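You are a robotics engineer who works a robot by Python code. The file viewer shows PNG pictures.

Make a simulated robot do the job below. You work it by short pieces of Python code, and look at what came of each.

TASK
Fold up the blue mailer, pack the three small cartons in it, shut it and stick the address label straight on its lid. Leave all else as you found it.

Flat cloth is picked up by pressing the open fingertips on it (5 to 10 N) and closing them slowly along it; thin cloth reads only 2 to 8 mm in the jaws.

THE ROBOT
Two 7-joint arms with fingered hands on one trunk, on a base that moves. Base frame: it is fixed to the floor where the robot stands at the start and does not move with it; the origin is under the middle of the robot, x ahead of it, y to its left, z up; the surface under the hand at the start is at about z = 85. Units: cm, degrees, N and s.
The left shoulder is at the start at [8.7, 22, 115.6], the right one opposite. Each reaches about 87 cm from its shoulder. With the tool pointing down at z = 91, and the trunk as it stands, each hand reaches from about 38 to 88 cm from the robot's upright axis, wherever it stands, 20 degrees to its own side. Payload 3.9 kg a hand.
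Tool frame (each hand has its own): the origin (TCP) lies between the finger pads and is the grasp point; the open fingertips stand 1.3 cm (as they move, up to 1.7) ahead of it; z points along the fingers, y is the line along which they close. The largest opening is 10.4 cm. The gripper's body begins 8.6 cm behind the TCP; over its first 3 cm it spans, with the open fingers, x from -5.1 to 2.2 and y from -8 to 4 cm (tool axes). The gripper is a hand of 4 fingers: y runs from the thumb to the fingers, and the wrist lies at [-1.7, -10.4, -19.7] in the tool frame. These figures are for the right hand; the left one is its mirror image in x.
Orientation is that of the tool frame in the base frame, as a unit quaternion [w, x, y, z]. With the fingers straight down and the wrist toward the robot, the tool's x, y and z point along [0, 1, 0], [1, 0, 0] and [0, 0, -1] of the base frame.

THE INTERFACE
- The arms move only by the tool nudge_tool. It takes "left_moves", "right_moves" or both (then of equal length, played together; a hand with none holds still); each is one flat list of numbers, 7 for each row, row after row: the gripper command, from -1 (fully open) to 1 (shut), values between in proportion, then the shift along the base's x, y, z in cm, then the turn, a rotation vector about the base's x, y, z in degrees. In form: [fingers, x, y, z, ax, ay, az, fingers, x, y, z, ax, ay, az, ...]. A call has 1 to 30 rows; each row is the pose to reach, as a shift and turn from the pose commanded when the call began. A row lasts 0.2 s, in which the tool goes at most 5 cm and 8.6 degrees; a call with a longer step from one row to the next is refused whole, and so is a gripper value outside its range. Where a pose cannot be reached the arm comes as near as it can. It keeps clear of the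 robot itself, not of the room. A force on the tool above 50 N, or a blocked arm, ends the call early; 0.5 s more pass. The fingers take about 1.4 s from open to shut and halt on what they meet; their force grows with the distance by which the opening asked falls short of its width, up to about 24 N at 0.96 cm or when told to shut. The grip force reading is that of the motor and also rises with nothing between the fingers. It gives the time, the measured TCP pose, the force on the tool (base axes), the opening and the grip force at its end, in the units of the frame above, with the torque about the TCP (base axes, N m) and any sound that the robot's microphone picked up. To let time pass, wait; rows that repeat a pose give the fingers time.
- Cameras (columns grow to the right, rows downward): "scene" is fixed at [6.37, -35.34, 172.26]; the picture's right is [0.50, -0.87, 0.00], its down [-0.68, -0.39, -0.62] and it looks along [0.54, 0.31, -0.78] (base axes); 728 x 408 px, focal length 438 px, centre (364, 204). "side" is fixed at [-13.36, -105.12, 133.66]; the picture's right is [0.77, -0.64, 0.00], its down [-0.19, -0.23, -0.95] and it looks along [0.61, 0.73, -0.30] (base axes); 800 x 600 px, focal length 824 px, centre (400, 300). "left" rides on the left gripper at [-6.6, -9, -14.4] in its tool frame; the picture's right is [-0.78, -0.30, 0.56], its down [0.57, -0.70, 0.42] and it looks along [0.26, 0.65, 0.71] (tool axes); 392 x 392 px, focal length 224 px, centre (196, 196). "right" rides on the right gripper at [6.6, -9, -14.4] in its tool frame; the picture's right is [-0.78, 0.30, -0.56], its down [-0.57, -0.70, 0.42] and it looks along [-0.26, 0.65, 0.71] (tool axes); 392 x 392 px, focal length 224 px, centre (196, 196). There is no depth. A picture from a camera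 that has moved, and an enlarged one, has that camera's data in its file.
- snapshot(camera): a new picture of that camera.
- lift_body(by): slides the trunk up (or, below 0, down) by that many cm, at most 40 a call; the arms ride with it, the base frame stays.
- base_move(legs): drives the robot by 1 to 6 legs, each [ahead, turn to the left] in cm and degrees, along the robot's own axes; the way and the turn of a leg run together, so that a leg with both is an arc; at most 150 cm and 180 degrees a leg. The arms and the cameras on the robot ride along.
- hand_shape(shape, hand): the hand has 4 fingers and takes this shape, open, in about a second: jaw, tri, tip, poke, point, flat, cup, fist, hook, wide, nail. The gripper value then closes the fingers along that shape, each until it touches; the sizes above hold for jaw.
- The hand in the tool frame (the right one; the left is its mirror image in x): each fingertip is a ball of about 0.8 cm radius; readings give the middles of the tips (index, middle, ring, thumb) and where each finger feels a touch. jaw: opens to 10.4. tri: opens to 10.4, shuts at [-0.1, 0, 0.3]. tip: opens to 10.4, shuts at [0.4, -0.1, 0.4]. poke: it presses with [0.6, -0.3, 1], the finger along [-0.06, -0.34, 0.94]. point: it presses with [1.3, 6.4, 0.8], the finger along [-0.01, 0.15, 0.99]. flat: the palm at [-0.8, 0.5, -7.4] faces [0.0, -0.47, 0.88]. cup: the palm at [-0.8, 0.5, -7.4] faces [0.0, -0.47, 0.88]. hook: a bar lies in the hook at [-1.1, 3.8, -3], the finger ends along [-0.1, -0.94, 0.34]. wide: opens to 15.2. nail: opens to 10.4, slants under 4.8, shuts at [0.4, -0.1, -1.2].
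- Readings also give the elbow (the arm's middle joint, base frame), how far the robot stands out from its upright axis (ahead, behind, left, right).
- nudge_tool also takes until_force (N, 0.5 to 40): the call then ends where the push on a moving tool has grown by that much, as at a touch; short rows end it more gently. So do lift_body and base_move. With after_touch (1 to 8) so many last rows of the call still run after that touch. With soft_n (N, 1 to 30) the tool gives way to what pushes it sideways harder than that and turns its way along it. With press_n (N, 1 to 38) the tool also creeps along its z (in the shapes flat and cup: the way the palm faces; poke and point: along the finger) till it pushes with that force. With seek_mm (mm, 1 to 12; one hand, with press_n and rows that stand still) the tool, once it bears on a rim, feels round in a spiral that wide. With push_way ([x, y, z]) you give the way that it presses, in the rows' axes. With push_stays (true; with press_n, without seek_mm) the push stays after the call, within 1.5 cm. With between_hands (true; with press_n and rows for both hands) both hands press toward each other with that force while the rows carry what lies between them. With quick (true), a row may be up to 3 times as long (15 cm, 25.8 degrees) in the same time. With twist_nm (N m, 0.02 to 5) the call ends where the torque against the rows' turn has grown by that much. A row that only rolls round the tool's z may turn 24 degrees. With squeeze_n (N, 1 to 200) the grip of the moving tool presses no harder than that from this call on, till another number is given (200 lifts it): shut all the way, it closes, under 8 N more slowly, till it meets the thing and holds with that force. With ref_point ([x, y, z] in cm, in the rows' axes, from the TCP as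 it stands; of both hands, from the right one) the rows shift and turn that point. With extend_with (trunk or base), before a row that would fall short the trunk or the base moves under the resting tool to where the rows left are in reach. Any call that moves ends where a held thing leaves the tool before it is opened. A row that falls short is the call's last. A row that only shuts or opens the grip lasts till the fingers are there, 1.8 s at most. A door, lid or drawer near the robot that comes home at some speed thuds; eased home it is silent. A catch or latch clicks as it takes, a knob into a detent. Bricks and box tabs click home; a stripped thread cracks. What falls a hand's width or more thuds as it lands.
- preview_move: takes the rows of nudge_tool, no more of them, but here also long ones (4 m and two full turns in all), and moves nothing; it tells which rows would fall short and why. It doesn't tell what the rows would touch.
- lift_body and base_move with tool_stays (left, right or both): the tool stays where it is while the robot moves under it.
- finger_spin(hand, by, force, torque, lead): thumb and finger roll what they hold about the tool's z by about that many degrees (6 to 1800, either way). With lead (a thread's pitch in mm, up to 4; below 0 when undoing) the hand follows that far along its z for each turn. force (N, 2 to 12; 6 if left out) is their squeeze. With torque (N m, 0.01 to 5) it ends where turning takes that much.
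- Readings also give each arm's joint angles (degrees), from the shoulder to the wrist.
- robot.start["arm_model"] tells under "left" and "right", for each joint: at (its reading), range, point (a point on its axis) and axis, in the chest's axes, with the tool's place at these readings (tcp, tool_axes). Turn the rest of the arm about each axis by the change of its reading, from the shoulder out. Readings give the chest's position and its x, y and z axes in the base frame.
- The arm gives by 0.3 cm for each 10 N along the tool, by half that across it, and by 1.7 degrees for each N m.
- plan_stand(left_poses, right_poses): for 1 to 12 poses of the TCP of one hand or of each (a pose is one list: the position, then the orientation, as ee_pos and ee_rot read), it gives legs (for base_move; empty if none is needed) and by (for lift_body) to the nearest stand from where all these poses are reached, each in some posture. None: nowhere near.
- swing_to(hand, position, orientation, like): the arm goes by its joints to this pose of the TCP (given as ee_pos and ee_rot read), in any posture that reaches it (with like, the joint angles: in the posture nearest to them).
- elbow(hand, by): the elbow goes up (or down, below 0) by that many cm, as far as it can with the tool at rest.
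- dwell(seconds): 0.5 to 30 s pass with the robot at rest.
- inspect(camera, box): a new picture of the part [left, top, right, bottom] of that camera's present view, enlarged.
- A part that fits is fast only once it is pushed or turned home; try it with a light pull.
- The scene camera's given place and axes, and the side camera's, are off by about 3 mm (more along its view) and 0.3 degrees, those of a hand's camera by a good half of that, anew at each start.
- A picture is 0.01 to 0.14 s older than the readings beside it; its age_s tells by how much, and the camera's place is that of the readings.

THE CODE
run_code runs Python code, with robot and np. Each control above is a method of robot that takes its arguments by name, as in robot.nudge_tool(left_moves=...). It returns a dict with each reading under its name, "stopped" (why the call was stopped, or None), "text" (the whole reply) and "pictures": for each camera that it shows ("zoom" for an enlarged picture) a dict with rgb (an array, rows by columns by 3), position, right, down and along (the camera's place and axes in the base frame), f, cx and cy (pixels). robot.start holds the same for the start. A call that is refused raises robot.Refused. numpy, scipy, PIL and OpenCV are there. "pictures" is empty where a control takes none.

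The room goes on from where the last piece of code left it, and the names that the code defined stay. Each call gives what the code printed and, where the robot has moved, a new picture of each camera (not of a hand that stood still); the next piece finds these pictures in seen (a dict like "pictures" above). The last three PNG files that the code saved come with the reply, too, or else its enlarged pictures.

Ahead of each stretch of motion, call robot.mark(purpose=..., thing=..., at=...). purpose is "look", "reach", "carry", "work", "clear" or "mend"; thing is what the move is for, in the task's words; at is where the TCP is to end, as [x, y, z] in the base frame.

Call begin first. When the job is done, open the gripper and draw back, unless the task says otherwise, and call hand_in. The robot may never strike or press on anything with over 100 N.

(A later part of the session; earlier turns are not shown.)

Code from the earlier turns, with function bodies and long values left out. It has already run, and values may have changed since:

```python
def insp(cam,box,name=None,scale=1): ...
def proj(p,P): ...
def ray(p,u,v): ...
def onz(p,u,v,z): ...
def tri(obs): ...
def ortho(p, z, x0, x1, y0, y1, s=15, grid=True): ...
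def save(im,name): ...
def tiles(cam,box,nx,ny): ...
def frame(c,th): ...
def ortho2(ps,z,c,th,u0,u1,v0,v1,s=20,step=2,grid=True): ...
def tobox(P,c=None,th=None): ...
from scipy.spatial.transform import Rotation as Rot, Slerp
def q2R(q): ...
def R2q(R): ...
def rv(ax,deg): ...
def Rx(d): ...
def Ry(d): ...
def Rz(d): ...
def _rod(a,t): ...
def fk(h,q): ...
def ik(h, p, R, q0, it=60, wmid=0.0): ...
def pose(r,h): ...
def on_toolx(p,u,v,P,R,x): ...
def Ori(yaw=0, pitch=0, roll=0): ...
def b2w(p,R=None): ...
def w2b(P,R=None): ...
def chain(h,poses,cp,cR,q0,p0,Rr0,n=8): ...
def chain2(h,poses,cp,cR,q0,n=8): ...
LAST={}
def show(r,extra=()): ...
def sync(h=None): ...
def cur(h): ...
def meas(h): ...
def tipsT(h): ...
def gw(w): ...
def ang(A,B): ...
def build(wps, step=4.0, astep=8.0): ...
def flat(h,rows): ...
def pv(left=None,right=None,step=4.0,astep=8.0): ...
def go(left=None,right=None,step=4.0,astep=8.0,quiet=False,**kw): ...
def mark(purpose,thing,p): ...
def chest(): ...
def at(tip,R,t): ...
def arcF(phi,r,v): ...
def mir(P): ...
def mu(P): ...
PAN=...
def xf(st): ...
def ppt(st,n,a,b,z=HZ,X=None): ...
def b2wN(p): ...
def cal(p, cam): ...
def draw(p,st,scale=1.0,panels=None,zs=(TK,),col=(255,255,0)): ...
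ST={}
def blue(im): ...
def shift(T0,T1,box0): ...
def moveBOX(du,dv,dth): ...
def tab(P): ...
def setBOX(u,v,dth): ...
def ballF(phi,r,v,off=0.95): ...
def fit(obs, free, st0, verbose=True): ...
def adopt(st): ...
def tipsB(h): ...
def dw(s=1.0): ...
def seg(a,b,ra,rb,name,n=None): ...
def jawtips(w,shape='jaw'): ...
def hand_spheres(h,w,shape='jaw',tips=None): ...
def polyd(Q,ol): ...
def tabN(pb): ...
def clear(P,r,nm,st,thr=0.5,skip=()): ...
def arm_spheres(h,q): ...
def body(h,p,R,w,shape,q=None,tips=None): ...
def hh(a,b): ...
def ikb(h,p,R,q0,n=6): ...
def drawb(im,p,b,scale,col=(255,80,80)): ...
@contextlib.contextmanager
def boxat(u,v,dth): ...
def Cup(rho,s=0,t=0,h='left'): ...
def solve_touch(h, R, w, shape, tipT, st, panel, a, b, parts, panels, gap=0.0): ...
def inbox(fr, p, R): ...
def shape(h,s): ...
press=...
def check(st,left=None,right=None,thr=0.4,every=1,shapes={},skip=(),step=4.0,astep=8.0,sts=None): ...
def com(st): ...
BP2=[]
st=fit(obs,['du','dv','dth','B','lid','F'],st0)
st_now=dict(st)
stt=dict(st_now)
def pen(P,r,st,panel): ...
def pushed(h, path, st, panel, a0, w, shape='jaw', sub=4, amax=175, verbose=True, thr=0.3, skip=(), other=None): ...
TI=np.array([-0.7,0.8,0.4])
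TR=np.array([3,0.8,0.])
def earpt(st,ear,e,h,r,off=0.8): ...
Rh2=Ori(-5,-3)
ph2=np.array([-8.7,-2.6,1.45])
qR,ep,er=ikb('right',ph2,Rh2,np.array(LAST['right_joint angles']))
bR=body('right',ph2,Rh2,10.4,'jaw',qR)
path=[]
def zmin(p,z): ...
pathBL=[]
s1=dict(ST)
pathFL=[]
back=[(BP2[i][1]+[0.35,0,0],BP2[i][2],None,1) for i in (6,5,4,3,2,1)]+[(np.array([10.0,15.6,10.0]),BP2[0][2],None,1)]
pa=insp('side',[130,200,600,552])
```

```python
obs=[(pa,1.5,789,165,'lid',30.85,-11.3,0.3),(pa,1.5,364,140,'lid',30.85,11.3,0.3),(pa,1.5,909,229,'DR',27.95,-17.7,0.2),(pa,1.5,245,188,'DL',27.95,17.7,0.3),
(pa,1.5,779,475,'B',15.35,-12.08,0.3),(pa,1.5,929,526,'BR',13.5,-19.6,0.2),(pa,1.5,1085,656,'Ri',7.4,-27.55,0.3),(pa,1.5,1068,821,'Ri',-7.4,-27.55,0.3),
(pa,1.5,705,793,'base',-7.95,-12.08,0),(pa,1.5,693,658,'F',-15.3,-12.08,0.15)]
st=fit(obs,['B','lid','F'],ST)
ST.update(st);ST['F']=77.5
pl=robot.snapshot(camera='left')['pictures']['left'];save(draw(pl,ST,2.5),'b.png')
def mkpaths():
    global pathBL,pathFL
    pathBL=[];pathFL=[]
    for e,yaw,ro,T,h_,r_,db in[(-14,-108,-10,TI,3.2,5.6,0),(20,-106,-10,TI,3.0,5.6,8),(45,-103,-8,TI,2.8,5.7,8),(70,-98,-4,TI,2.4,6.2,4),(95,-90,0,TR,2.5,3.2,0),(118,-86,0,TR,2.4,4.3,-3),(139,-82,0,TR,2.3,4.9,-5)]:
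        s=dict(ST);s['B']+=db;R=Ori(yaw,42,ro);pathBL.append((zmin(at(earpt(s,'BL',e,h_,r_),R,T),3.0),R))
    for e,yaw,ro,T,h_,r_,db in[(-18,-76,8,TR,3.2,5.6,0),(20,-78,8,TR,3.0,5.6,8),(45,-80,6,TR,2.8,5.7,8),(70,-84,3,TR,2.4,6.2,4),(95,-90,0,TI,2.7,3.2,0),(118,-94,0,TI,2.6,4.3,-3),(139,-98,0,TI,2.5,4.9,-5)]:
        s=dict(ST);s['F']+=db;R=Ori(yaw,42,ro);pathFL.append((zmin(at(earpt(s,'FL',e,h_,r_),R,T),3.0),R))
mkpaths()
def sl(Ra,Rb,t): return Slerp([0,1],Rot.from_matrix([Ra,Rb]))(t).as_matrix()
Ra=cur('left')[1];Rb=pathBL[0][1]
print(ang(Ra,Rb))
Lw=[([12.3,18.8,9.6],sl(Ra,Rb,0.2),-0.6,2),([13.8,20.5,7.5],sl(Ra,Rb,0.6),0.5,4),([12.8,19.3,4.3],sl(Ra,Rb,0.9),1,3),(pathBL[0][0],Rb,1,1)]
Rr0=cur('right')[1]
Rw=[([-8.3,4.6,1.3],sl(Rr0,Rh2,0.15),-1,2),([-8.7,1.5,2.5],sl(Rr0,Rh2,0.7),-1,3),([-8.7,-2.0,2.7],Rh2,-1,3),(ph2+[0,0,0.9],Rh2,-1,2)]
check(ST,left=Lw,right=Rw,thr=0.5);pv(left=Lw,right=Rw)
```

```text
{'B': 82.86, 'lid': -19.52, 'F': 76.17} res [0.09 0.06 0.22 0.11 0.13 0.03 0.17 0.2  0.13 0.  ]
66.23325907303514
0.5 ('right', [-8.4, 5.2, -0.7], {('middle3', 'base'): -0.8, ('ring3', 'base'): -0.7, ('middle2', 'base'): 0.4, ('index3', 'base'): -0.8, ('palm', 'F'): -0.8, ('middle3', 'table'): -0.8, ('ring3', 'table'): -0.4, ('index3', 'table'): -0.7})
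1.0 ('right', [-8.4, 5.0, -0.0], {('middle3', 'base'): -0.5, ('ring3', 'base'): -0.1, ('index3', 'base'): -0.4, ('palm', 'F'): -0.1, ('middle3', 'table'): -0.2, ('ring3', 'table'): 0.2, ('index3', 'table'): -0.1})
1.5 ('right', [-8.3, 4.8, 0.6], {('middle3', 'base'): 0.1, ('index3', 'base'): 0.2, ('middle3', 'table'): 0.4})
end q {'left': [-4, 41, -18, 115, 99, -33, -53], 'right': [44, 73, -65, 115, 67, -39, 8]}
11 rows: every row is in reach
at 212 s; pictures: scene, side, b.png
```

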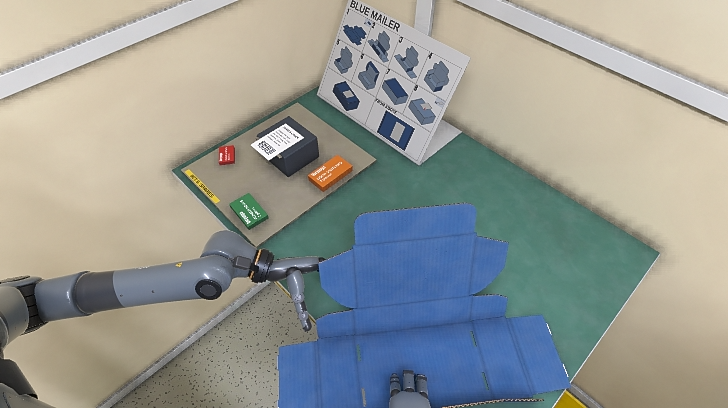

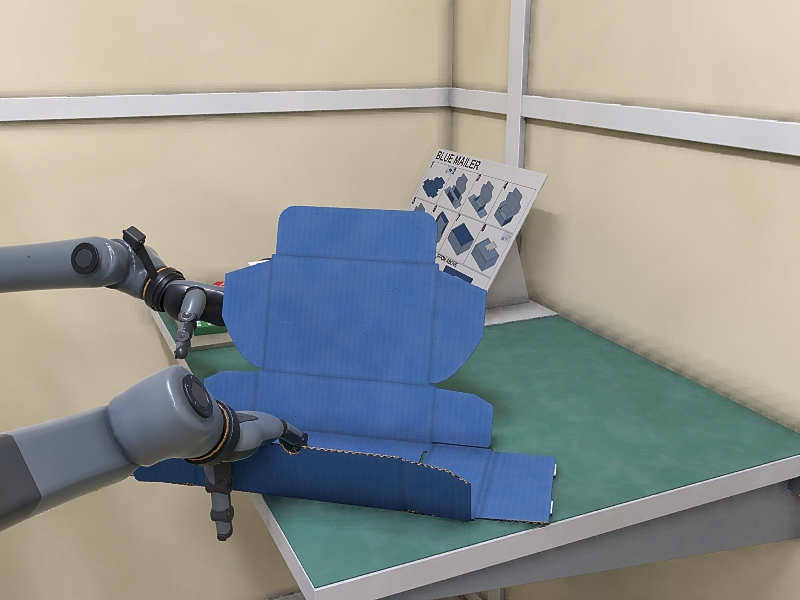

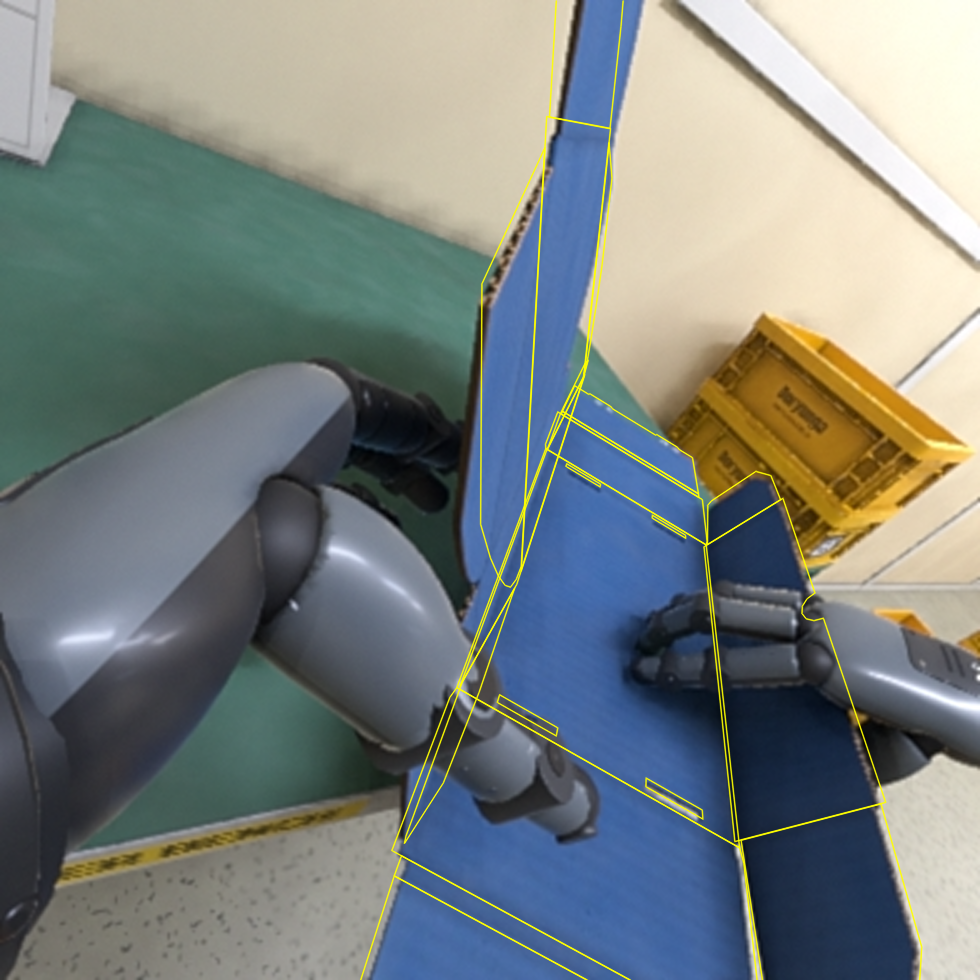

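```python
ps=insp('scene',[260,190,620,392])
obs2=obs+[(pl,2.5,484,296,'DL',27.95,17.7,0.15),(pl,2.5,459,535,'DL',22.15,17.7,0.15),(pl,2.5,560,135,'lid',30.85,11.3,0.15)]
st=fit(obs2,['B','lid','DL'],ST);ST.update(st)
save(draw(pl,ST,2.5),'b.png');save(draw(ps,ST,2),'a.png')
```

```text
{'B': 85.69, 'lid': -21.65, 'DL': -4.76} res [0.02 0.15 0.18 0.06 0.26 0.13 0.17 0.2  0.13 0.12 0.25 0.38 0.32]
at 214 s; pictures: b.png, a.png
```

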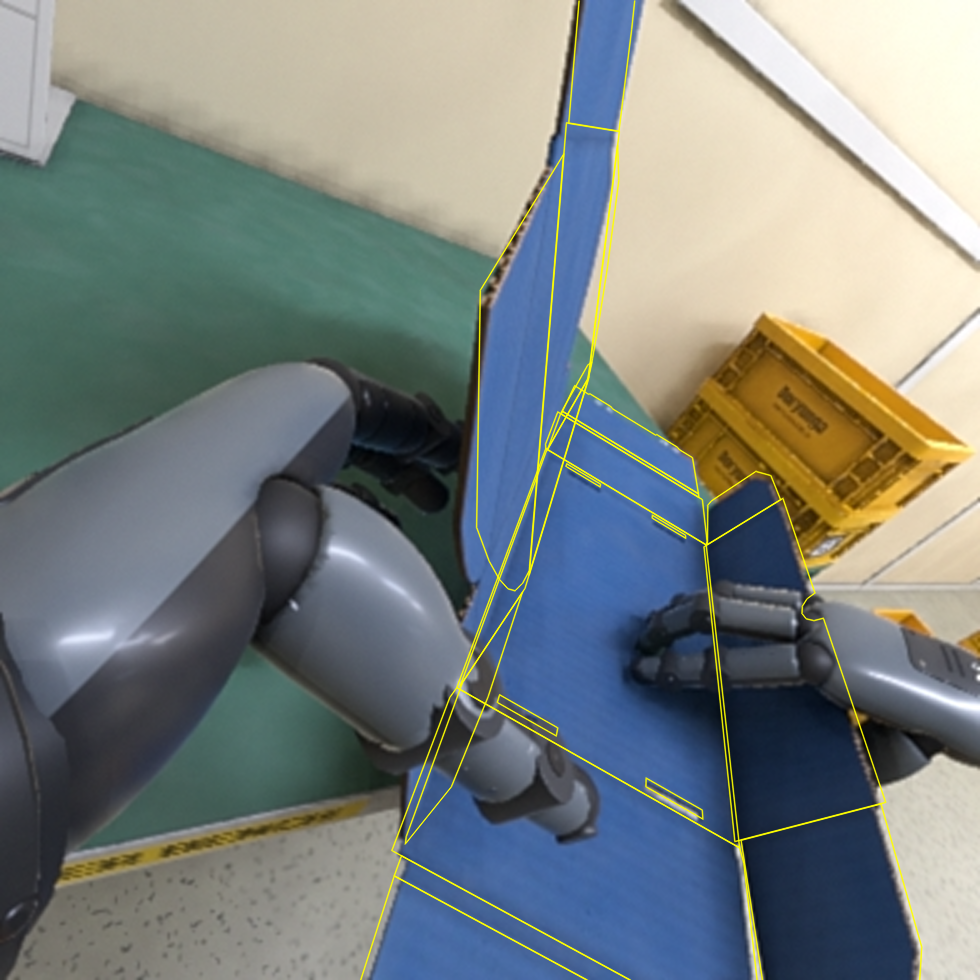

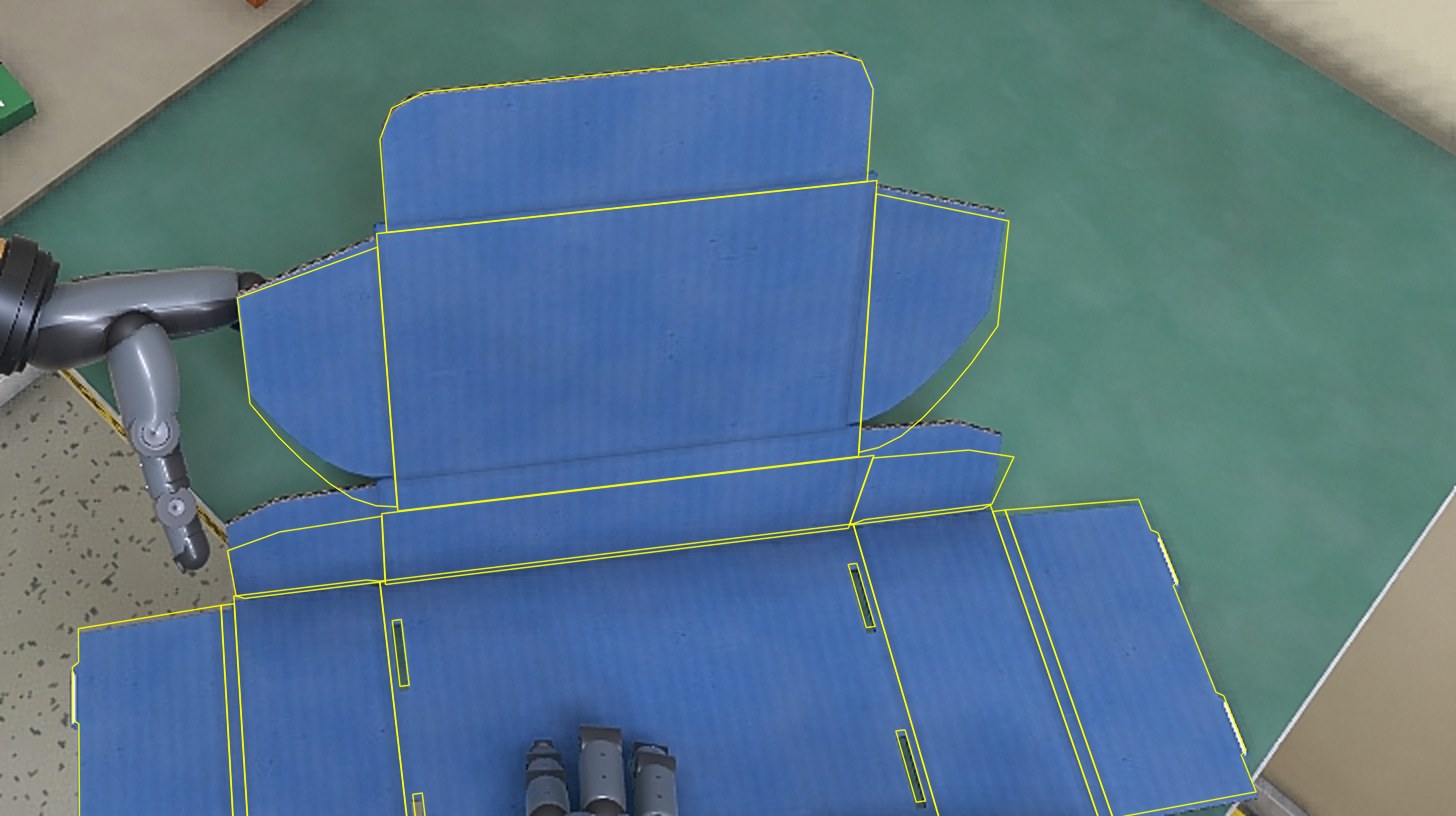

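```python
obs3=obs2+[(ps,2,862,425,'B',15.35,-12.08,0.3),(ps,2,375,481,'B',15.35,12.08,0.3),(ps,2,375,224,'lid',30.85,11.3,0.15),(ps,2,877,173,'lid',30.85,-11.3,0.15),(ps,2,1005,211,'DR',27.95,-17.7,0.15),(ps,2,238,295,'DL',27.95,17.7,0.15),(ps,2,1000,434,'BR',13.5,-19.6,0.15),(ps,2,229,523,'BL',13.5,19.6,0.15)]
s0=dict(ST);s0.update(B=72,lid=-2,DL=0)
st=fit(obs3,['B','lid'],s0);ST.update(st)
save(draw(pl,ST,2.5),'b.png');save(draw(ps,ST,2),'a.png')
```

```text
{'B': 72.14, 'lid': -1.7} res [0.35 0.38 0.32 0.38 0.25 0.22 0.17 0.2  0.13 0.12 0.48 0.61 0.74 0.07
 0.17 0.07 0.03 0.09 0.14 0.16 0.16]
at 214 s; pictures: b.png, a.png
```

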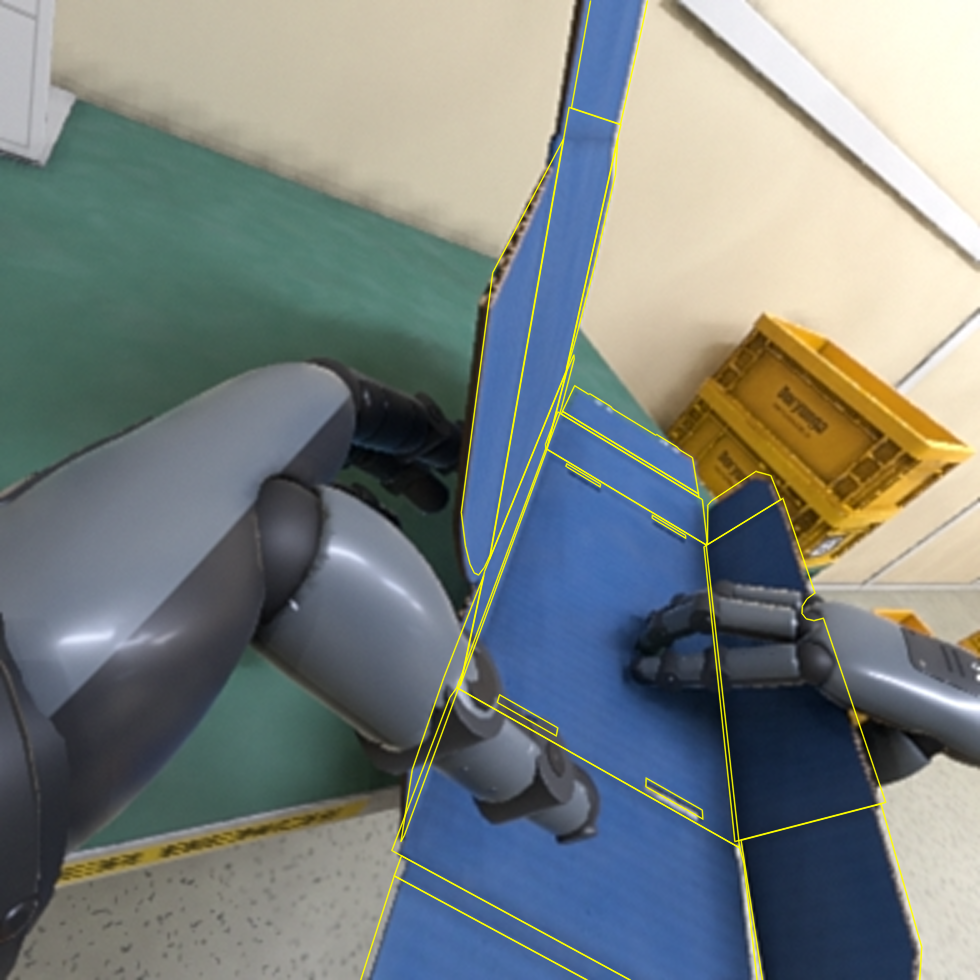

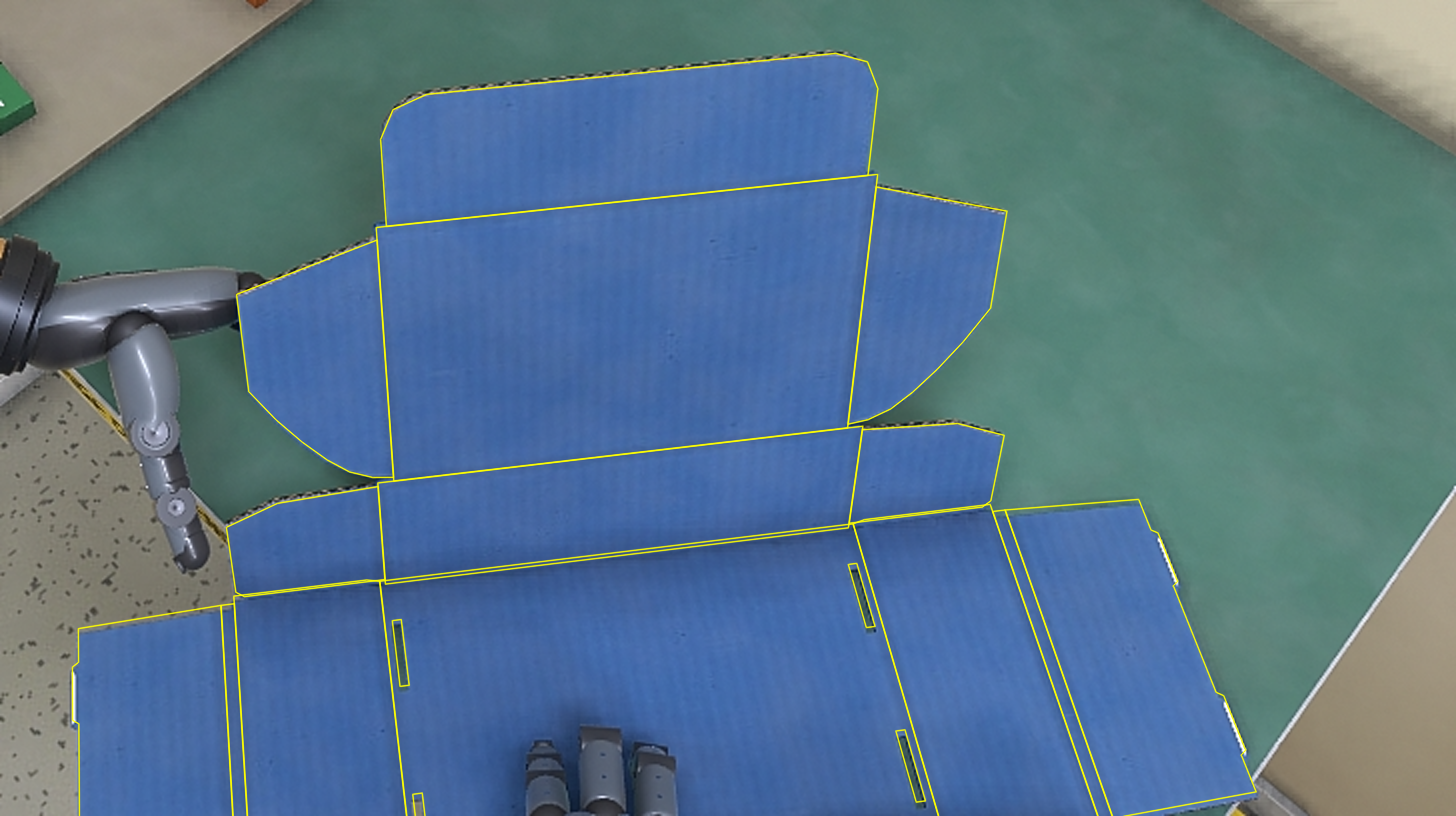

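```python
ST['F']=77.5;ST['DL']=0
mkpaths();Rb=pathBL[0][1]
print([j['range'] for j in robot.start['arm_model']['left']['joints']] if 'joints' in robot.start['arm_model']['left'] else robot.start['arm_model']['left'].keys())
Lw=[([12.6,18.8,9.6],sl(Ra,Rb,0.2),-0.6,2),([14.2,20.5,7.5],sl(Ra,Rb,0.6),0.5,4),([13.3,19.3,4.3],sl(Ra,Rb,0.9),1,3),(pathBL[0][0],Rb,1,1)]
check(ST,left=Lw,thr=0.6)
_=pushed('left',pathBL,ST,'BL',0,0,other=bR)
```

```text
dict_keys(['at', 'range', 'point', 'axis', 'slides', 'tcp', 'tool_axes'])
0.5 ('left', [10.6, 16.4, 9.9], {('index3', 'lid'): 0.6, ('index3', 'DL'): 0.6})
end q {'left': [-4, 41, -17, 114, 100, -34, -54]}
0 [12.  17.9  3. ] BL 0 index2 gap 0.7 at [14.7 17.8] {}  [-1, 46, -21, 114, 106, -30, -56] (22.2, 'index3', 'index2')
1 [ 8.3 18.3  3. ] BL 26.0 index2 gap 0.0 at [13.6 18.4] {}  [-4, 49, -27, 121, 96, -20, -47] (20.6, 'index3', 'index2')
2 [ 6.  17.5  3.2] BL 48.5 index2 gap 0.1 at [11.8 18.4] {}  [-5, 46, -34, 124, 67, -13, -26] (18.8, 'index3', 'index2')
3 [ 4.  15.9  3.5] BL 70.5 index3 gap 0.0 at [10.  18.4] {}  [-13, 29, -32, 125, 42, -21, -21] (16.5, 'index3', 'index2')
4 [ 2.6 13.3  3. ] BL 96.5 middle3 gap 0.0 at [ 9.6 17. ] {}  [-18, 11, -34, 121, 20, -22, -19] (13.6, 'index3', 'index2')
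5 [ 1.8 11.3  3.4] BL 119.0 ring3 gap 0.0 at [10.6 16.2] {}  [-19, 3, -35, 117, 8, -22, -15] (11.4, 'index3', 'index2')
6 [2.2 9.2 3.3] BL 141.0 ring3 gap 0.0 at [10.6 16.8] {}  [-18, -3, -35, 112, -2, -20, -10] (9.5, 'index3', 'index2')
at 214 s; pictures: none, as the robot has not moved
```

```python
print(robot.start['arm_model']['left']['range'])
mark('reach','blue mailer back-left ear',pathBL[0][0])
r=go(left=Lw,right=Rw,quiet=True)
print(r['stopped'])
if not r['stopped']:
    r=press('right',22,n=5,dz=0.7)
else: show(r)
```

```text
[[-66.0, 170.0], [-23.0, 147.0], [-147.0, 147.0], [2.0, 144.0], [-164.0, 164.0], [-115.0, 115.0], [-172.0, 172.0]]
None
t 219.6 stopped: None
left p [11.67 18.29  3.05] F [ 0.2 -0.3 -0.3] w 0.0 g 23.9 q [ -4  42 -18 115 101 -33 -54]
    tips [[10.81, 17.88, 3.16], [12.56, 17.64, 2.77], [14.42, 16.97, 2.76], [11.79, 18.41, 2.71]]
right p [-8.25 -2.68  1.4 ] F [-7.2  1.2 24.1] w 9.63 g 0.1 q [ 42  73 -65 114  64 -35   8]
    tips [[-2.31, -1.93, 1.07], [-2.61, -4.22, 0.99], [-2.67, -6.64, 1.46], [-14.27, -2.19, 1.31]]
  > left_mean force : [0.01, 0.15, -0.14]
  > right_mean force : [-4.15, -2.21, 19.46]
  > right_still pressing with : 22
  > right_touch : [None, [-0.76, 6.14, 1.27], None, None]
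  > right joints allow a turn about the tool's z of : [150.0, -180.0]
at 220 s; pictures: scene, right, left, side
```

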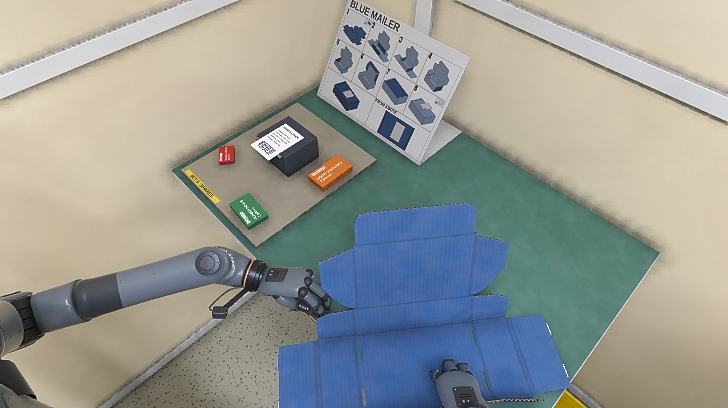

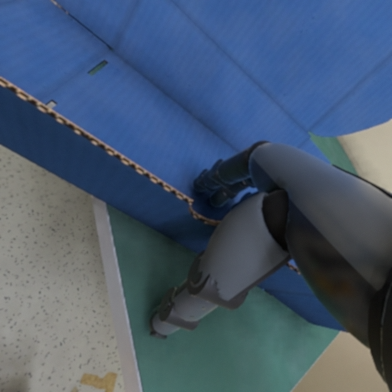

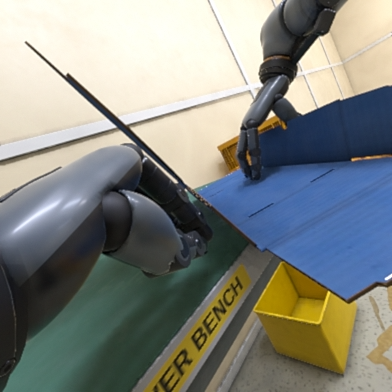

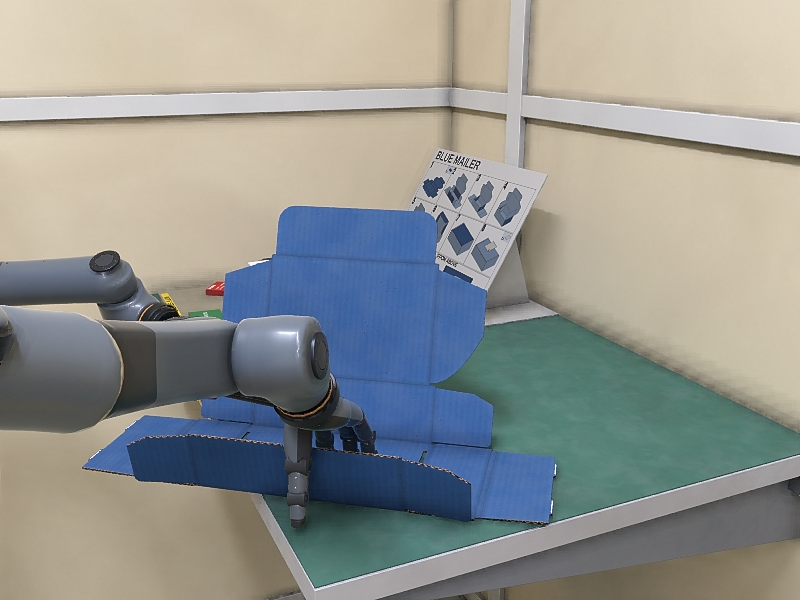

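```python
print(tipsT('left'))
mark('work','blue mailer back-left ear (fold it in)',pathBL[-1][0])
r=go(left=[(p,R,None,2 if i<3 else 1) for i,(p,R) in enumerate(pathBL[1:6])])
s=dict(ST);s['BL']=117
ps=insp('scene',[240,230,520,387]);save(draw(ps,s,1.6),'a.png')
```

```text
[[-0.7   0.48  0.45]
 [ 1.08  0.19  0.3 ]
 [ 3.03  0.47  0.09]
 [ 0.13 -0.32  0.14]]
t 224.3 stopped: None
left p [ 1.7  11.47  3.33] F [-0.4  0.  -0.1] w 0.0 g 23.7 q [-20   1 -34 118  14 -24 -23]
    tips [[1.04, 10.77, 3.32], [2.82, 11.17, 3.3], [4.67, 11.38, 3.56], [1.82, 11.62, 3.01]]
right p [-8.17 -2.73  1.51] F [-5.5  0.7 22.2] w 9.69 g 0.1 q [ 41  73 -65 114  64 -35   8]
    tips [[-2.23, -1.97, 1.19], [-2.23, -4.32, 1.1], [-2.59, -6.69, 1.58], [-14.19, -2.24, 1.41]]
  > left_touch : [None, None, [3.34, 2.16, -0.4], None]
  > right_still pressing with : 22
  > right_touch : [None, [-0.79, 6.46, 1.19], None, None]
  > left joints allow a turn about the tool's z of : [320.0, 0.0]
at 225 s; pictures: scene, left, side, a.png
```

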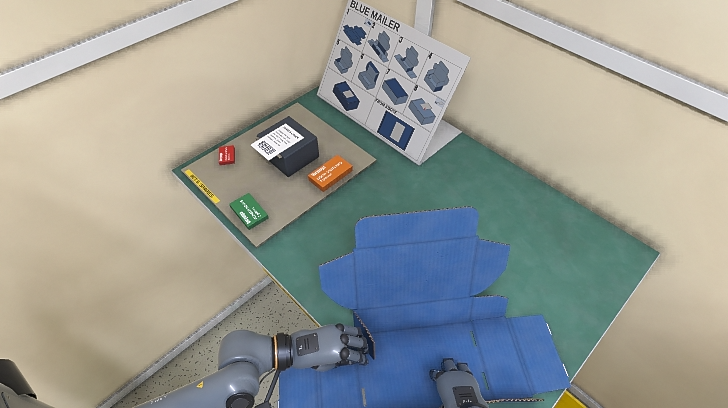

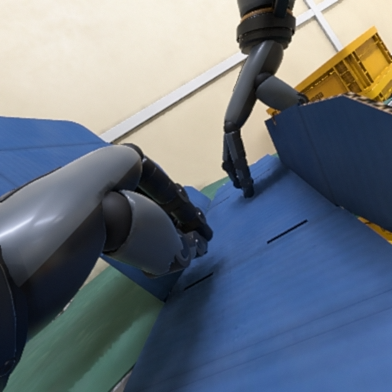

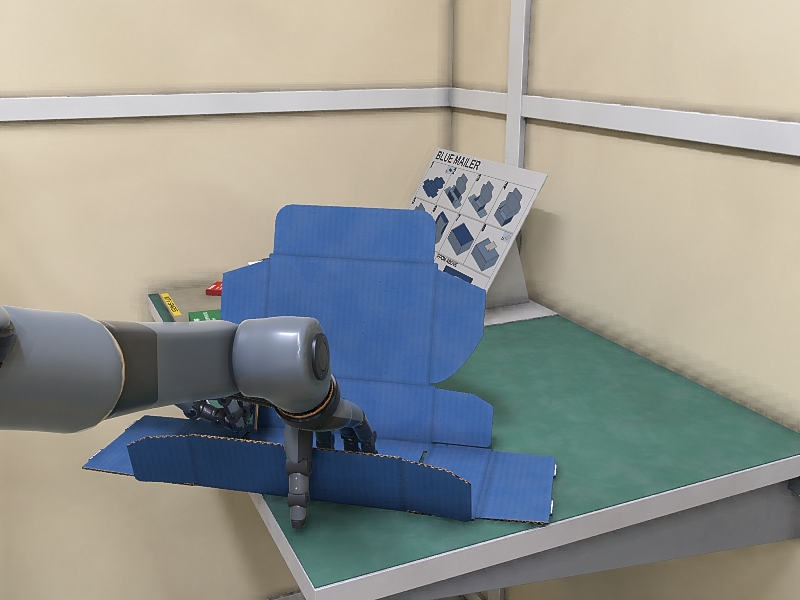

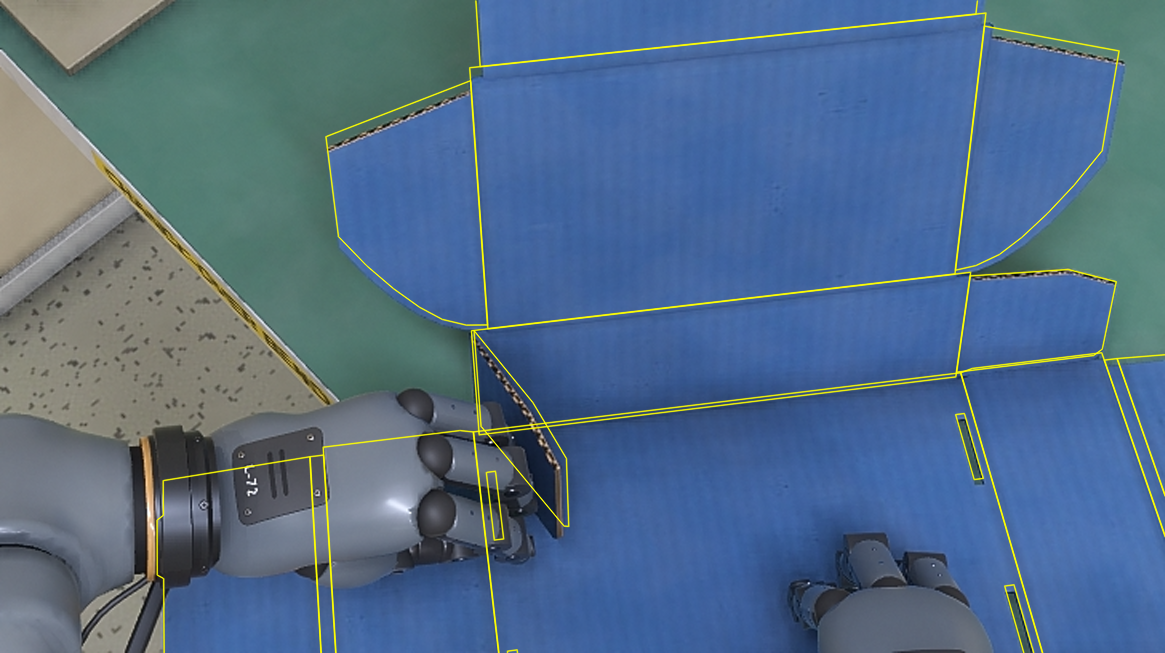

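```python
pe=pathBL[6][0]+[0.35,-0.35,0]
r=go(left=[((pathBL[5][0]+pe)/2+[-0.1,0,0],sl(pathBL[5][1],pathBL[6][1],.5),None,1),(pe,pathBL[6][1],None,1)])
s=dict(ST);s['BL']=140
ps=insp('scene',[240,230,520,387]);save(draw(ps,s,1.6),'a.png')
```

```text
t 228.2 stopped: None
left p [2.44 8.83 3.21] F [-0.7  1.1  0.8] w 0.0 g 24.1 q [-18  -5 -34 112   3 -22 -15]
    tips [[1.83, 8.09, 3.2], [3.58, 8.62, 3.17], [5.45, 8.99, 3.42], [2.55, 8.99, 2.89]]
right p [-8.07 -2.75  1.41] F [-2.7  0.2 22.1] w 9.69 g 0.1 q [ 41  73 -65 114  64 -35   8]
    tips [[-2.13, -2.0, 1.09], [-2.14, -4.34, 0.99], [-2.49, -6.71, 1.48], [-14.09, -2.26, 1.31]]
  > left_touch : [None, None, [3.46, 0.58, 0.61], None]
  > right_still pressing with : 22
  > right_touch : [None, [-0.76, 6.32, 1.2], None, None]
  > left joints allow a turn about the tool's z of : [290.0, 0.0]
at 229 s; pictures: scene, left, side, a.png
```

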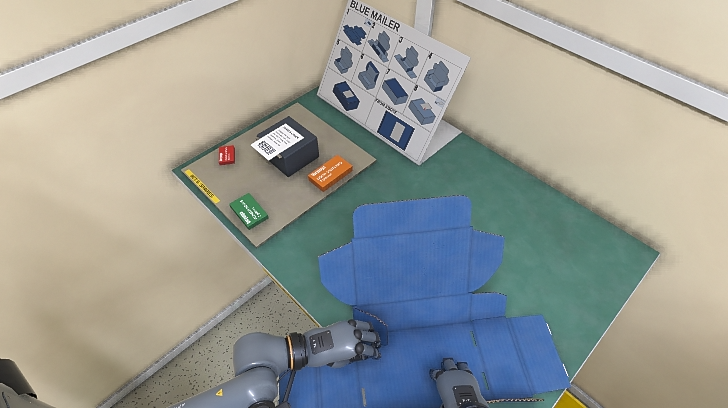

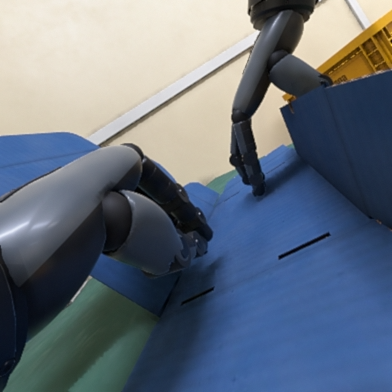

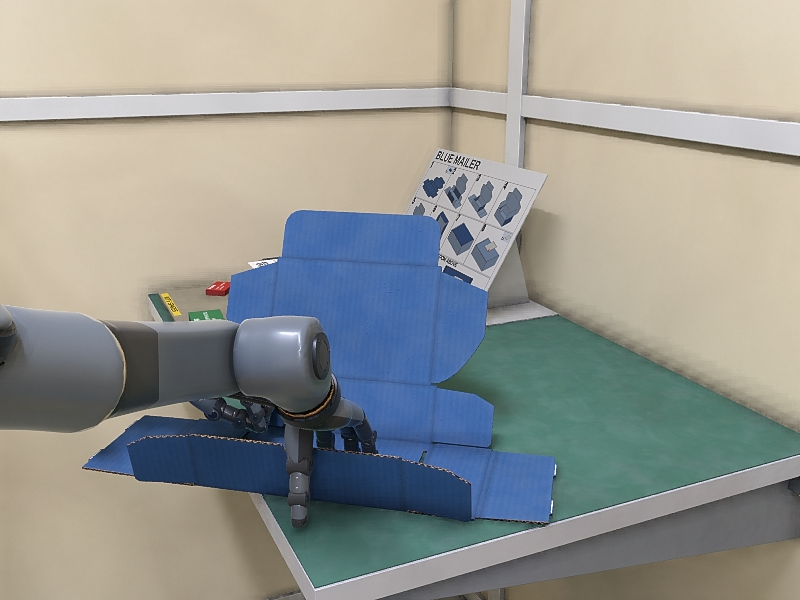

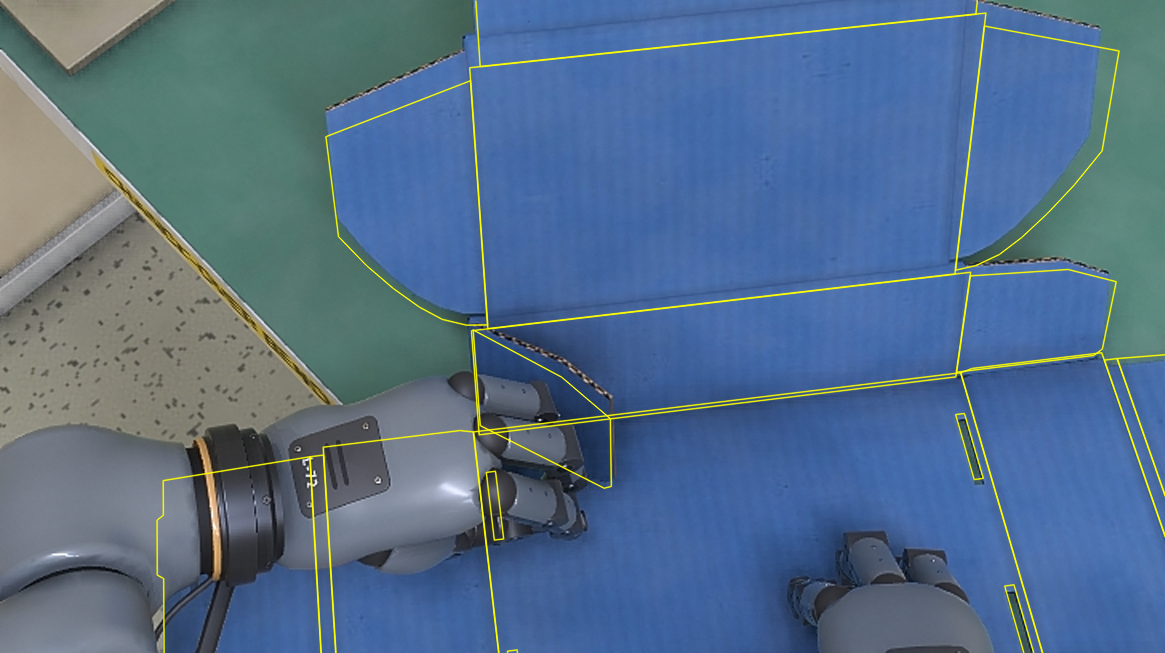

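```python
ST['BL']=78
Rf=pathFL[0][1];Rc=pathBL[6][1]
trans=[([1.8,11.6,3.3],Rc,None,1),([1.0,15.2,3.3],sl(Rc,Rf,.15),None,1),([-2,19.5,3.3],sl(Rc,Rf,.35),None,2),([-6.5,22.2,3.2],sl(Rc,Rf,.55),None,2),([-11.5,22.0,3.1],sl(Rc,Rf,.8),None,2),([-14.2,20,3],Rf,None,1),(pathFL[0][0],Rf,None,1)]
check(ST,left=trans,thr=0.6,skip=('BL',));pv(left=trans+[(p,R,None,1) for p,R in pathFL[1:]])
_=pushed('left',pathFL,ST,'FL',-4,0,other=bR)
```

```text
8.0 ('left', 'IK', np.float64(0.6))
8.5 ('left', 'IK', np.float64(2.0))
9.0 ('left', 'IK', np.float64(3.2))
9.5 ('left', 'IK', np.float64(2.2))
10.0 ('left', 'IK', np.float64(1.5))
end q {'left': [-63, -17, -60, 114, -16, 1, -41]}
17 rows: every row is in reach
0 [-14.2  17.    3. ] FL -4 ring2 gap 0.7 at [-14.6  17.3] {} IK [-63, -18, -59, 111, -30, 4, -28] (12.1, 'index1', 'camera')
1 [-10.1  17.6   3. ] FL 28.5 ring2 gap 0.0 at [-14.3  18.1] {}  [-55, -12, -53, 116, -27, -3, -21] (13.4, 'index1', 'camera')
2 [-7.8 16.9  3. ] FL 51.0 ring2 gap 0.0 at [-12.5  18.2] {}  [-46, -7, -50, 117, -26, -8, -12] (13.7, 'index1', 'camera')
3 [-5.9 15.4  3. ] FL 72.5 ring2 gap 0.0 at [-11.9  18.8] {}  [-34, 1, -46, 118, -21, -13, -2] (13.9, 'index1', 'camera')
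4 [-4.6 13.6  3.3] FL 95.0 index3 gap 0.0 at [-10.7  15.3] {}  [-21, 10, -45, 118, -10, -17, 4] (12.9, 'middle2', 'index1')
5 [-3.8 11.7  3.6] FL 119.0 index3 gap 0.0 at [-10.8  16.2] {}  [-13, 15, -45, 116, -4, -18, 6] (11.0, 'middle3', 'index1')
6 [-4.1  9.8  3.5] FL 141.5 index3 gap 0.0 at [-10.8  16.8] {}  [-6, 18, -47, 113, 1, -17, 7] (9.0, 'middle2', 'index1')
at 232 s; pictures: scene, side
```

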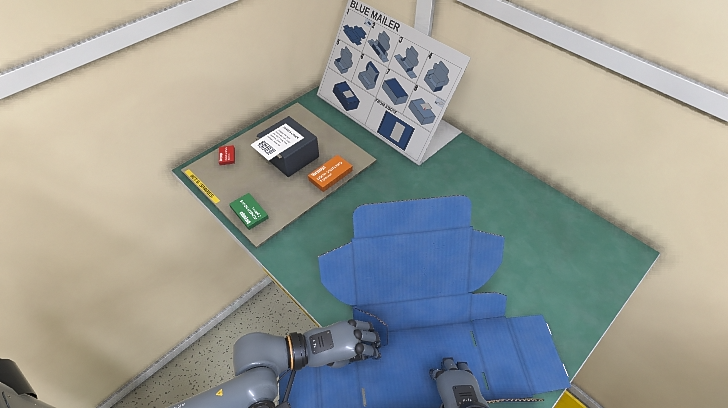

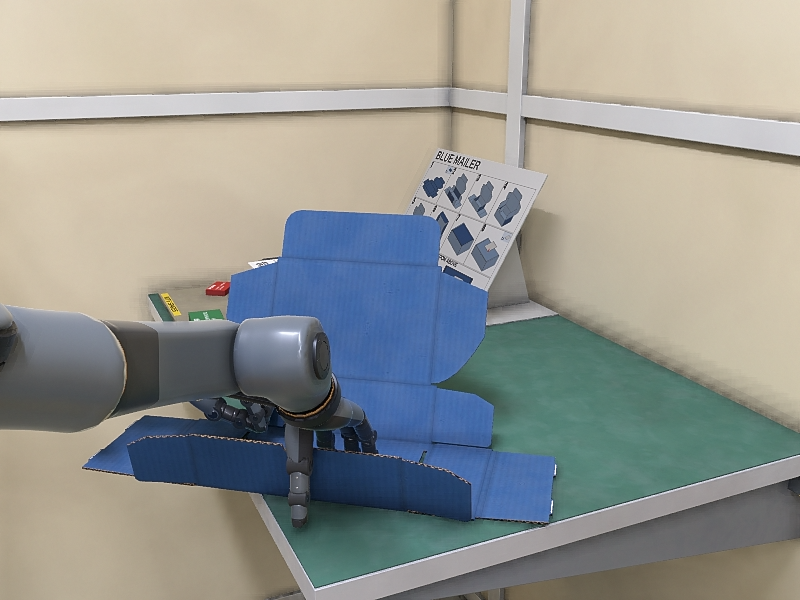

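```python
def tipL(w,i):
    t=jawtips(w)[i].copy();t[0]*=-1;return t
def wrap_path(u0=0.0,side=1,h='left'):
    # middle fingertip path; returns (p,R,w,label)
    out=[];yaw=-90*side
    def add(v,z,pitch,w,lab):
        R=Ori(yaw,pitch);t=tipL(w,1) if h=='left' else jawtips(w)[1]
        out.append((at([u0,side*v,z],R,t),R,w,lab))
    add(30.0,2.5,50,8,'pre');add(29.3,-1.5,52,8,'down');add(26.4,-2.0,52,8,'under')
    for al in(10,25,40,55,70,82,90):
        a=np.radians(al);rho=13.9-al/90*0.6;off=1.5 if al<20 else 1.05 if al<30 else 0.95
        add(12.35+rho*np.cos(a)+off*np.sin(a),0.15+rho*np.sin(a)-off*np.cos(a),52+6*al/90,8+0.4*al/90,f'L{al}')
    for be in(15,30,45,60,75,90,105,120,135,150,165,178):
        b=np.radians(be);r=5.6-0.6*max(0,be-120)/60
        pv_=np.array([12.35,7.55])+0.67*np.array([-np.sin(b/2),np.cos(b/2)])
        r-=0.4
        f=pv_+r*np.array([-np.sin(b),np.cos(b)])+0.95*np.array([np.cos(b),np.sin(b)])
        th=np.array([13.35,3.0]);d=f-th
        if be<60: pit,w=58,8.4
        else: pit,w=np.degrees(np.arctan2(d[1],-d[0])),np.linalg.norm(d)-1.65
        add(f[0],f[1],pit,w,f'b{be}')
    return out
WP=wrap_path()
for p,R,w,l in WP: print(l,np.round(p,1),round(w,1),round(np.degrees(np.arctan2(-R[1,2],-R[2,2])),0))
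RNG=np.array(robot.start['arm_model']['left']['range'])
import contextlib
@contextlib.contextmanager
def vchest(ahead=0,left=0,up=0,turn=0):
    old=(LAST['chest position'],LAST['chest axes']);cp,cR=chest();hd=np.radians(LAST['robot x, y, heading'][2])
    f=np.array([np.cos(hd),np.sin(hd),0]);l=np.array([-np.sin(hd),np.cos(hd),0]);o=np.array([*LAST['robot x, y, heading'][:2],0])
    LAST['chest position']=(o+Rz(turn)@(cp-o)+ahead*f+left*l+[0,0,up]).tolist();LAST['chest axes']=(np.array(old[1])@Rz(turn).T).tolist()
    try: yield
    finally: LAST['chest position'],LAST['chest axes']=old
print(LAST['chest axes'],LAST['robot x, y, heading'],LAST['trunk travel left (down, up)'])
```

```text
pre [-1.1 33.4 -0.9] 8 50.0
down [-1.1 32.6 -5. ] 8 52.0
under [-1.1 29.7 -5.5] 8 52.0
L10 [-1.1 29.5 -2.5] 8.0 53.0
L25 [-1.1 28.4  1.3] 8.1 54.0
L40 [-1.1 26.6  4.5] 8.2 55.0
L55 [-1.1 24.   6.9] 8.2 56.0
L70 [-1.1 20.9  8.5] 8.3 57.0
L82 [-1.1 18.2  9.3] 8.4 57.0
L90 [-1.1 16.3  9.4] 8.4 58.0
b15 [-1.1 14.8  9.5] 8.4 58.0
b30 [-1.1 13.4  9.2] 8.4 58.0
b45 [-1.1 12.1  8.5] 8.4 58.0
b60 [-1.1 11.   7.5] 8.4 58.0
b75 [-1.1 10.5  7. ] 8.0 50.0
b90 [-1.1 10.3  6.3] 7.3 42.0
b105 [-1.1 10.1  5.6] 6.5 34.0
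b120 [-1.1 10.2  4.9] 5.6 25.0
b135 [-1.1 10.5  4.4] 4.5 18.0
b150 [-1.1 10.9  3.9] 3.4 11.0
b165 [-1.1 11.4  3.6] 2.2 4.0
b178 [-1.1 11.9  3.4] 1.1 -0.0
[[0.9651, -0.262, 0.003], [0.262, 0.9651, -0.0003], [-0.0028, 0.0011, 1.0]] [-15.69, -5.69, -14.9] [-68.1, 25.9]
at 232 s; pictures: none, as the robot has not moved
```

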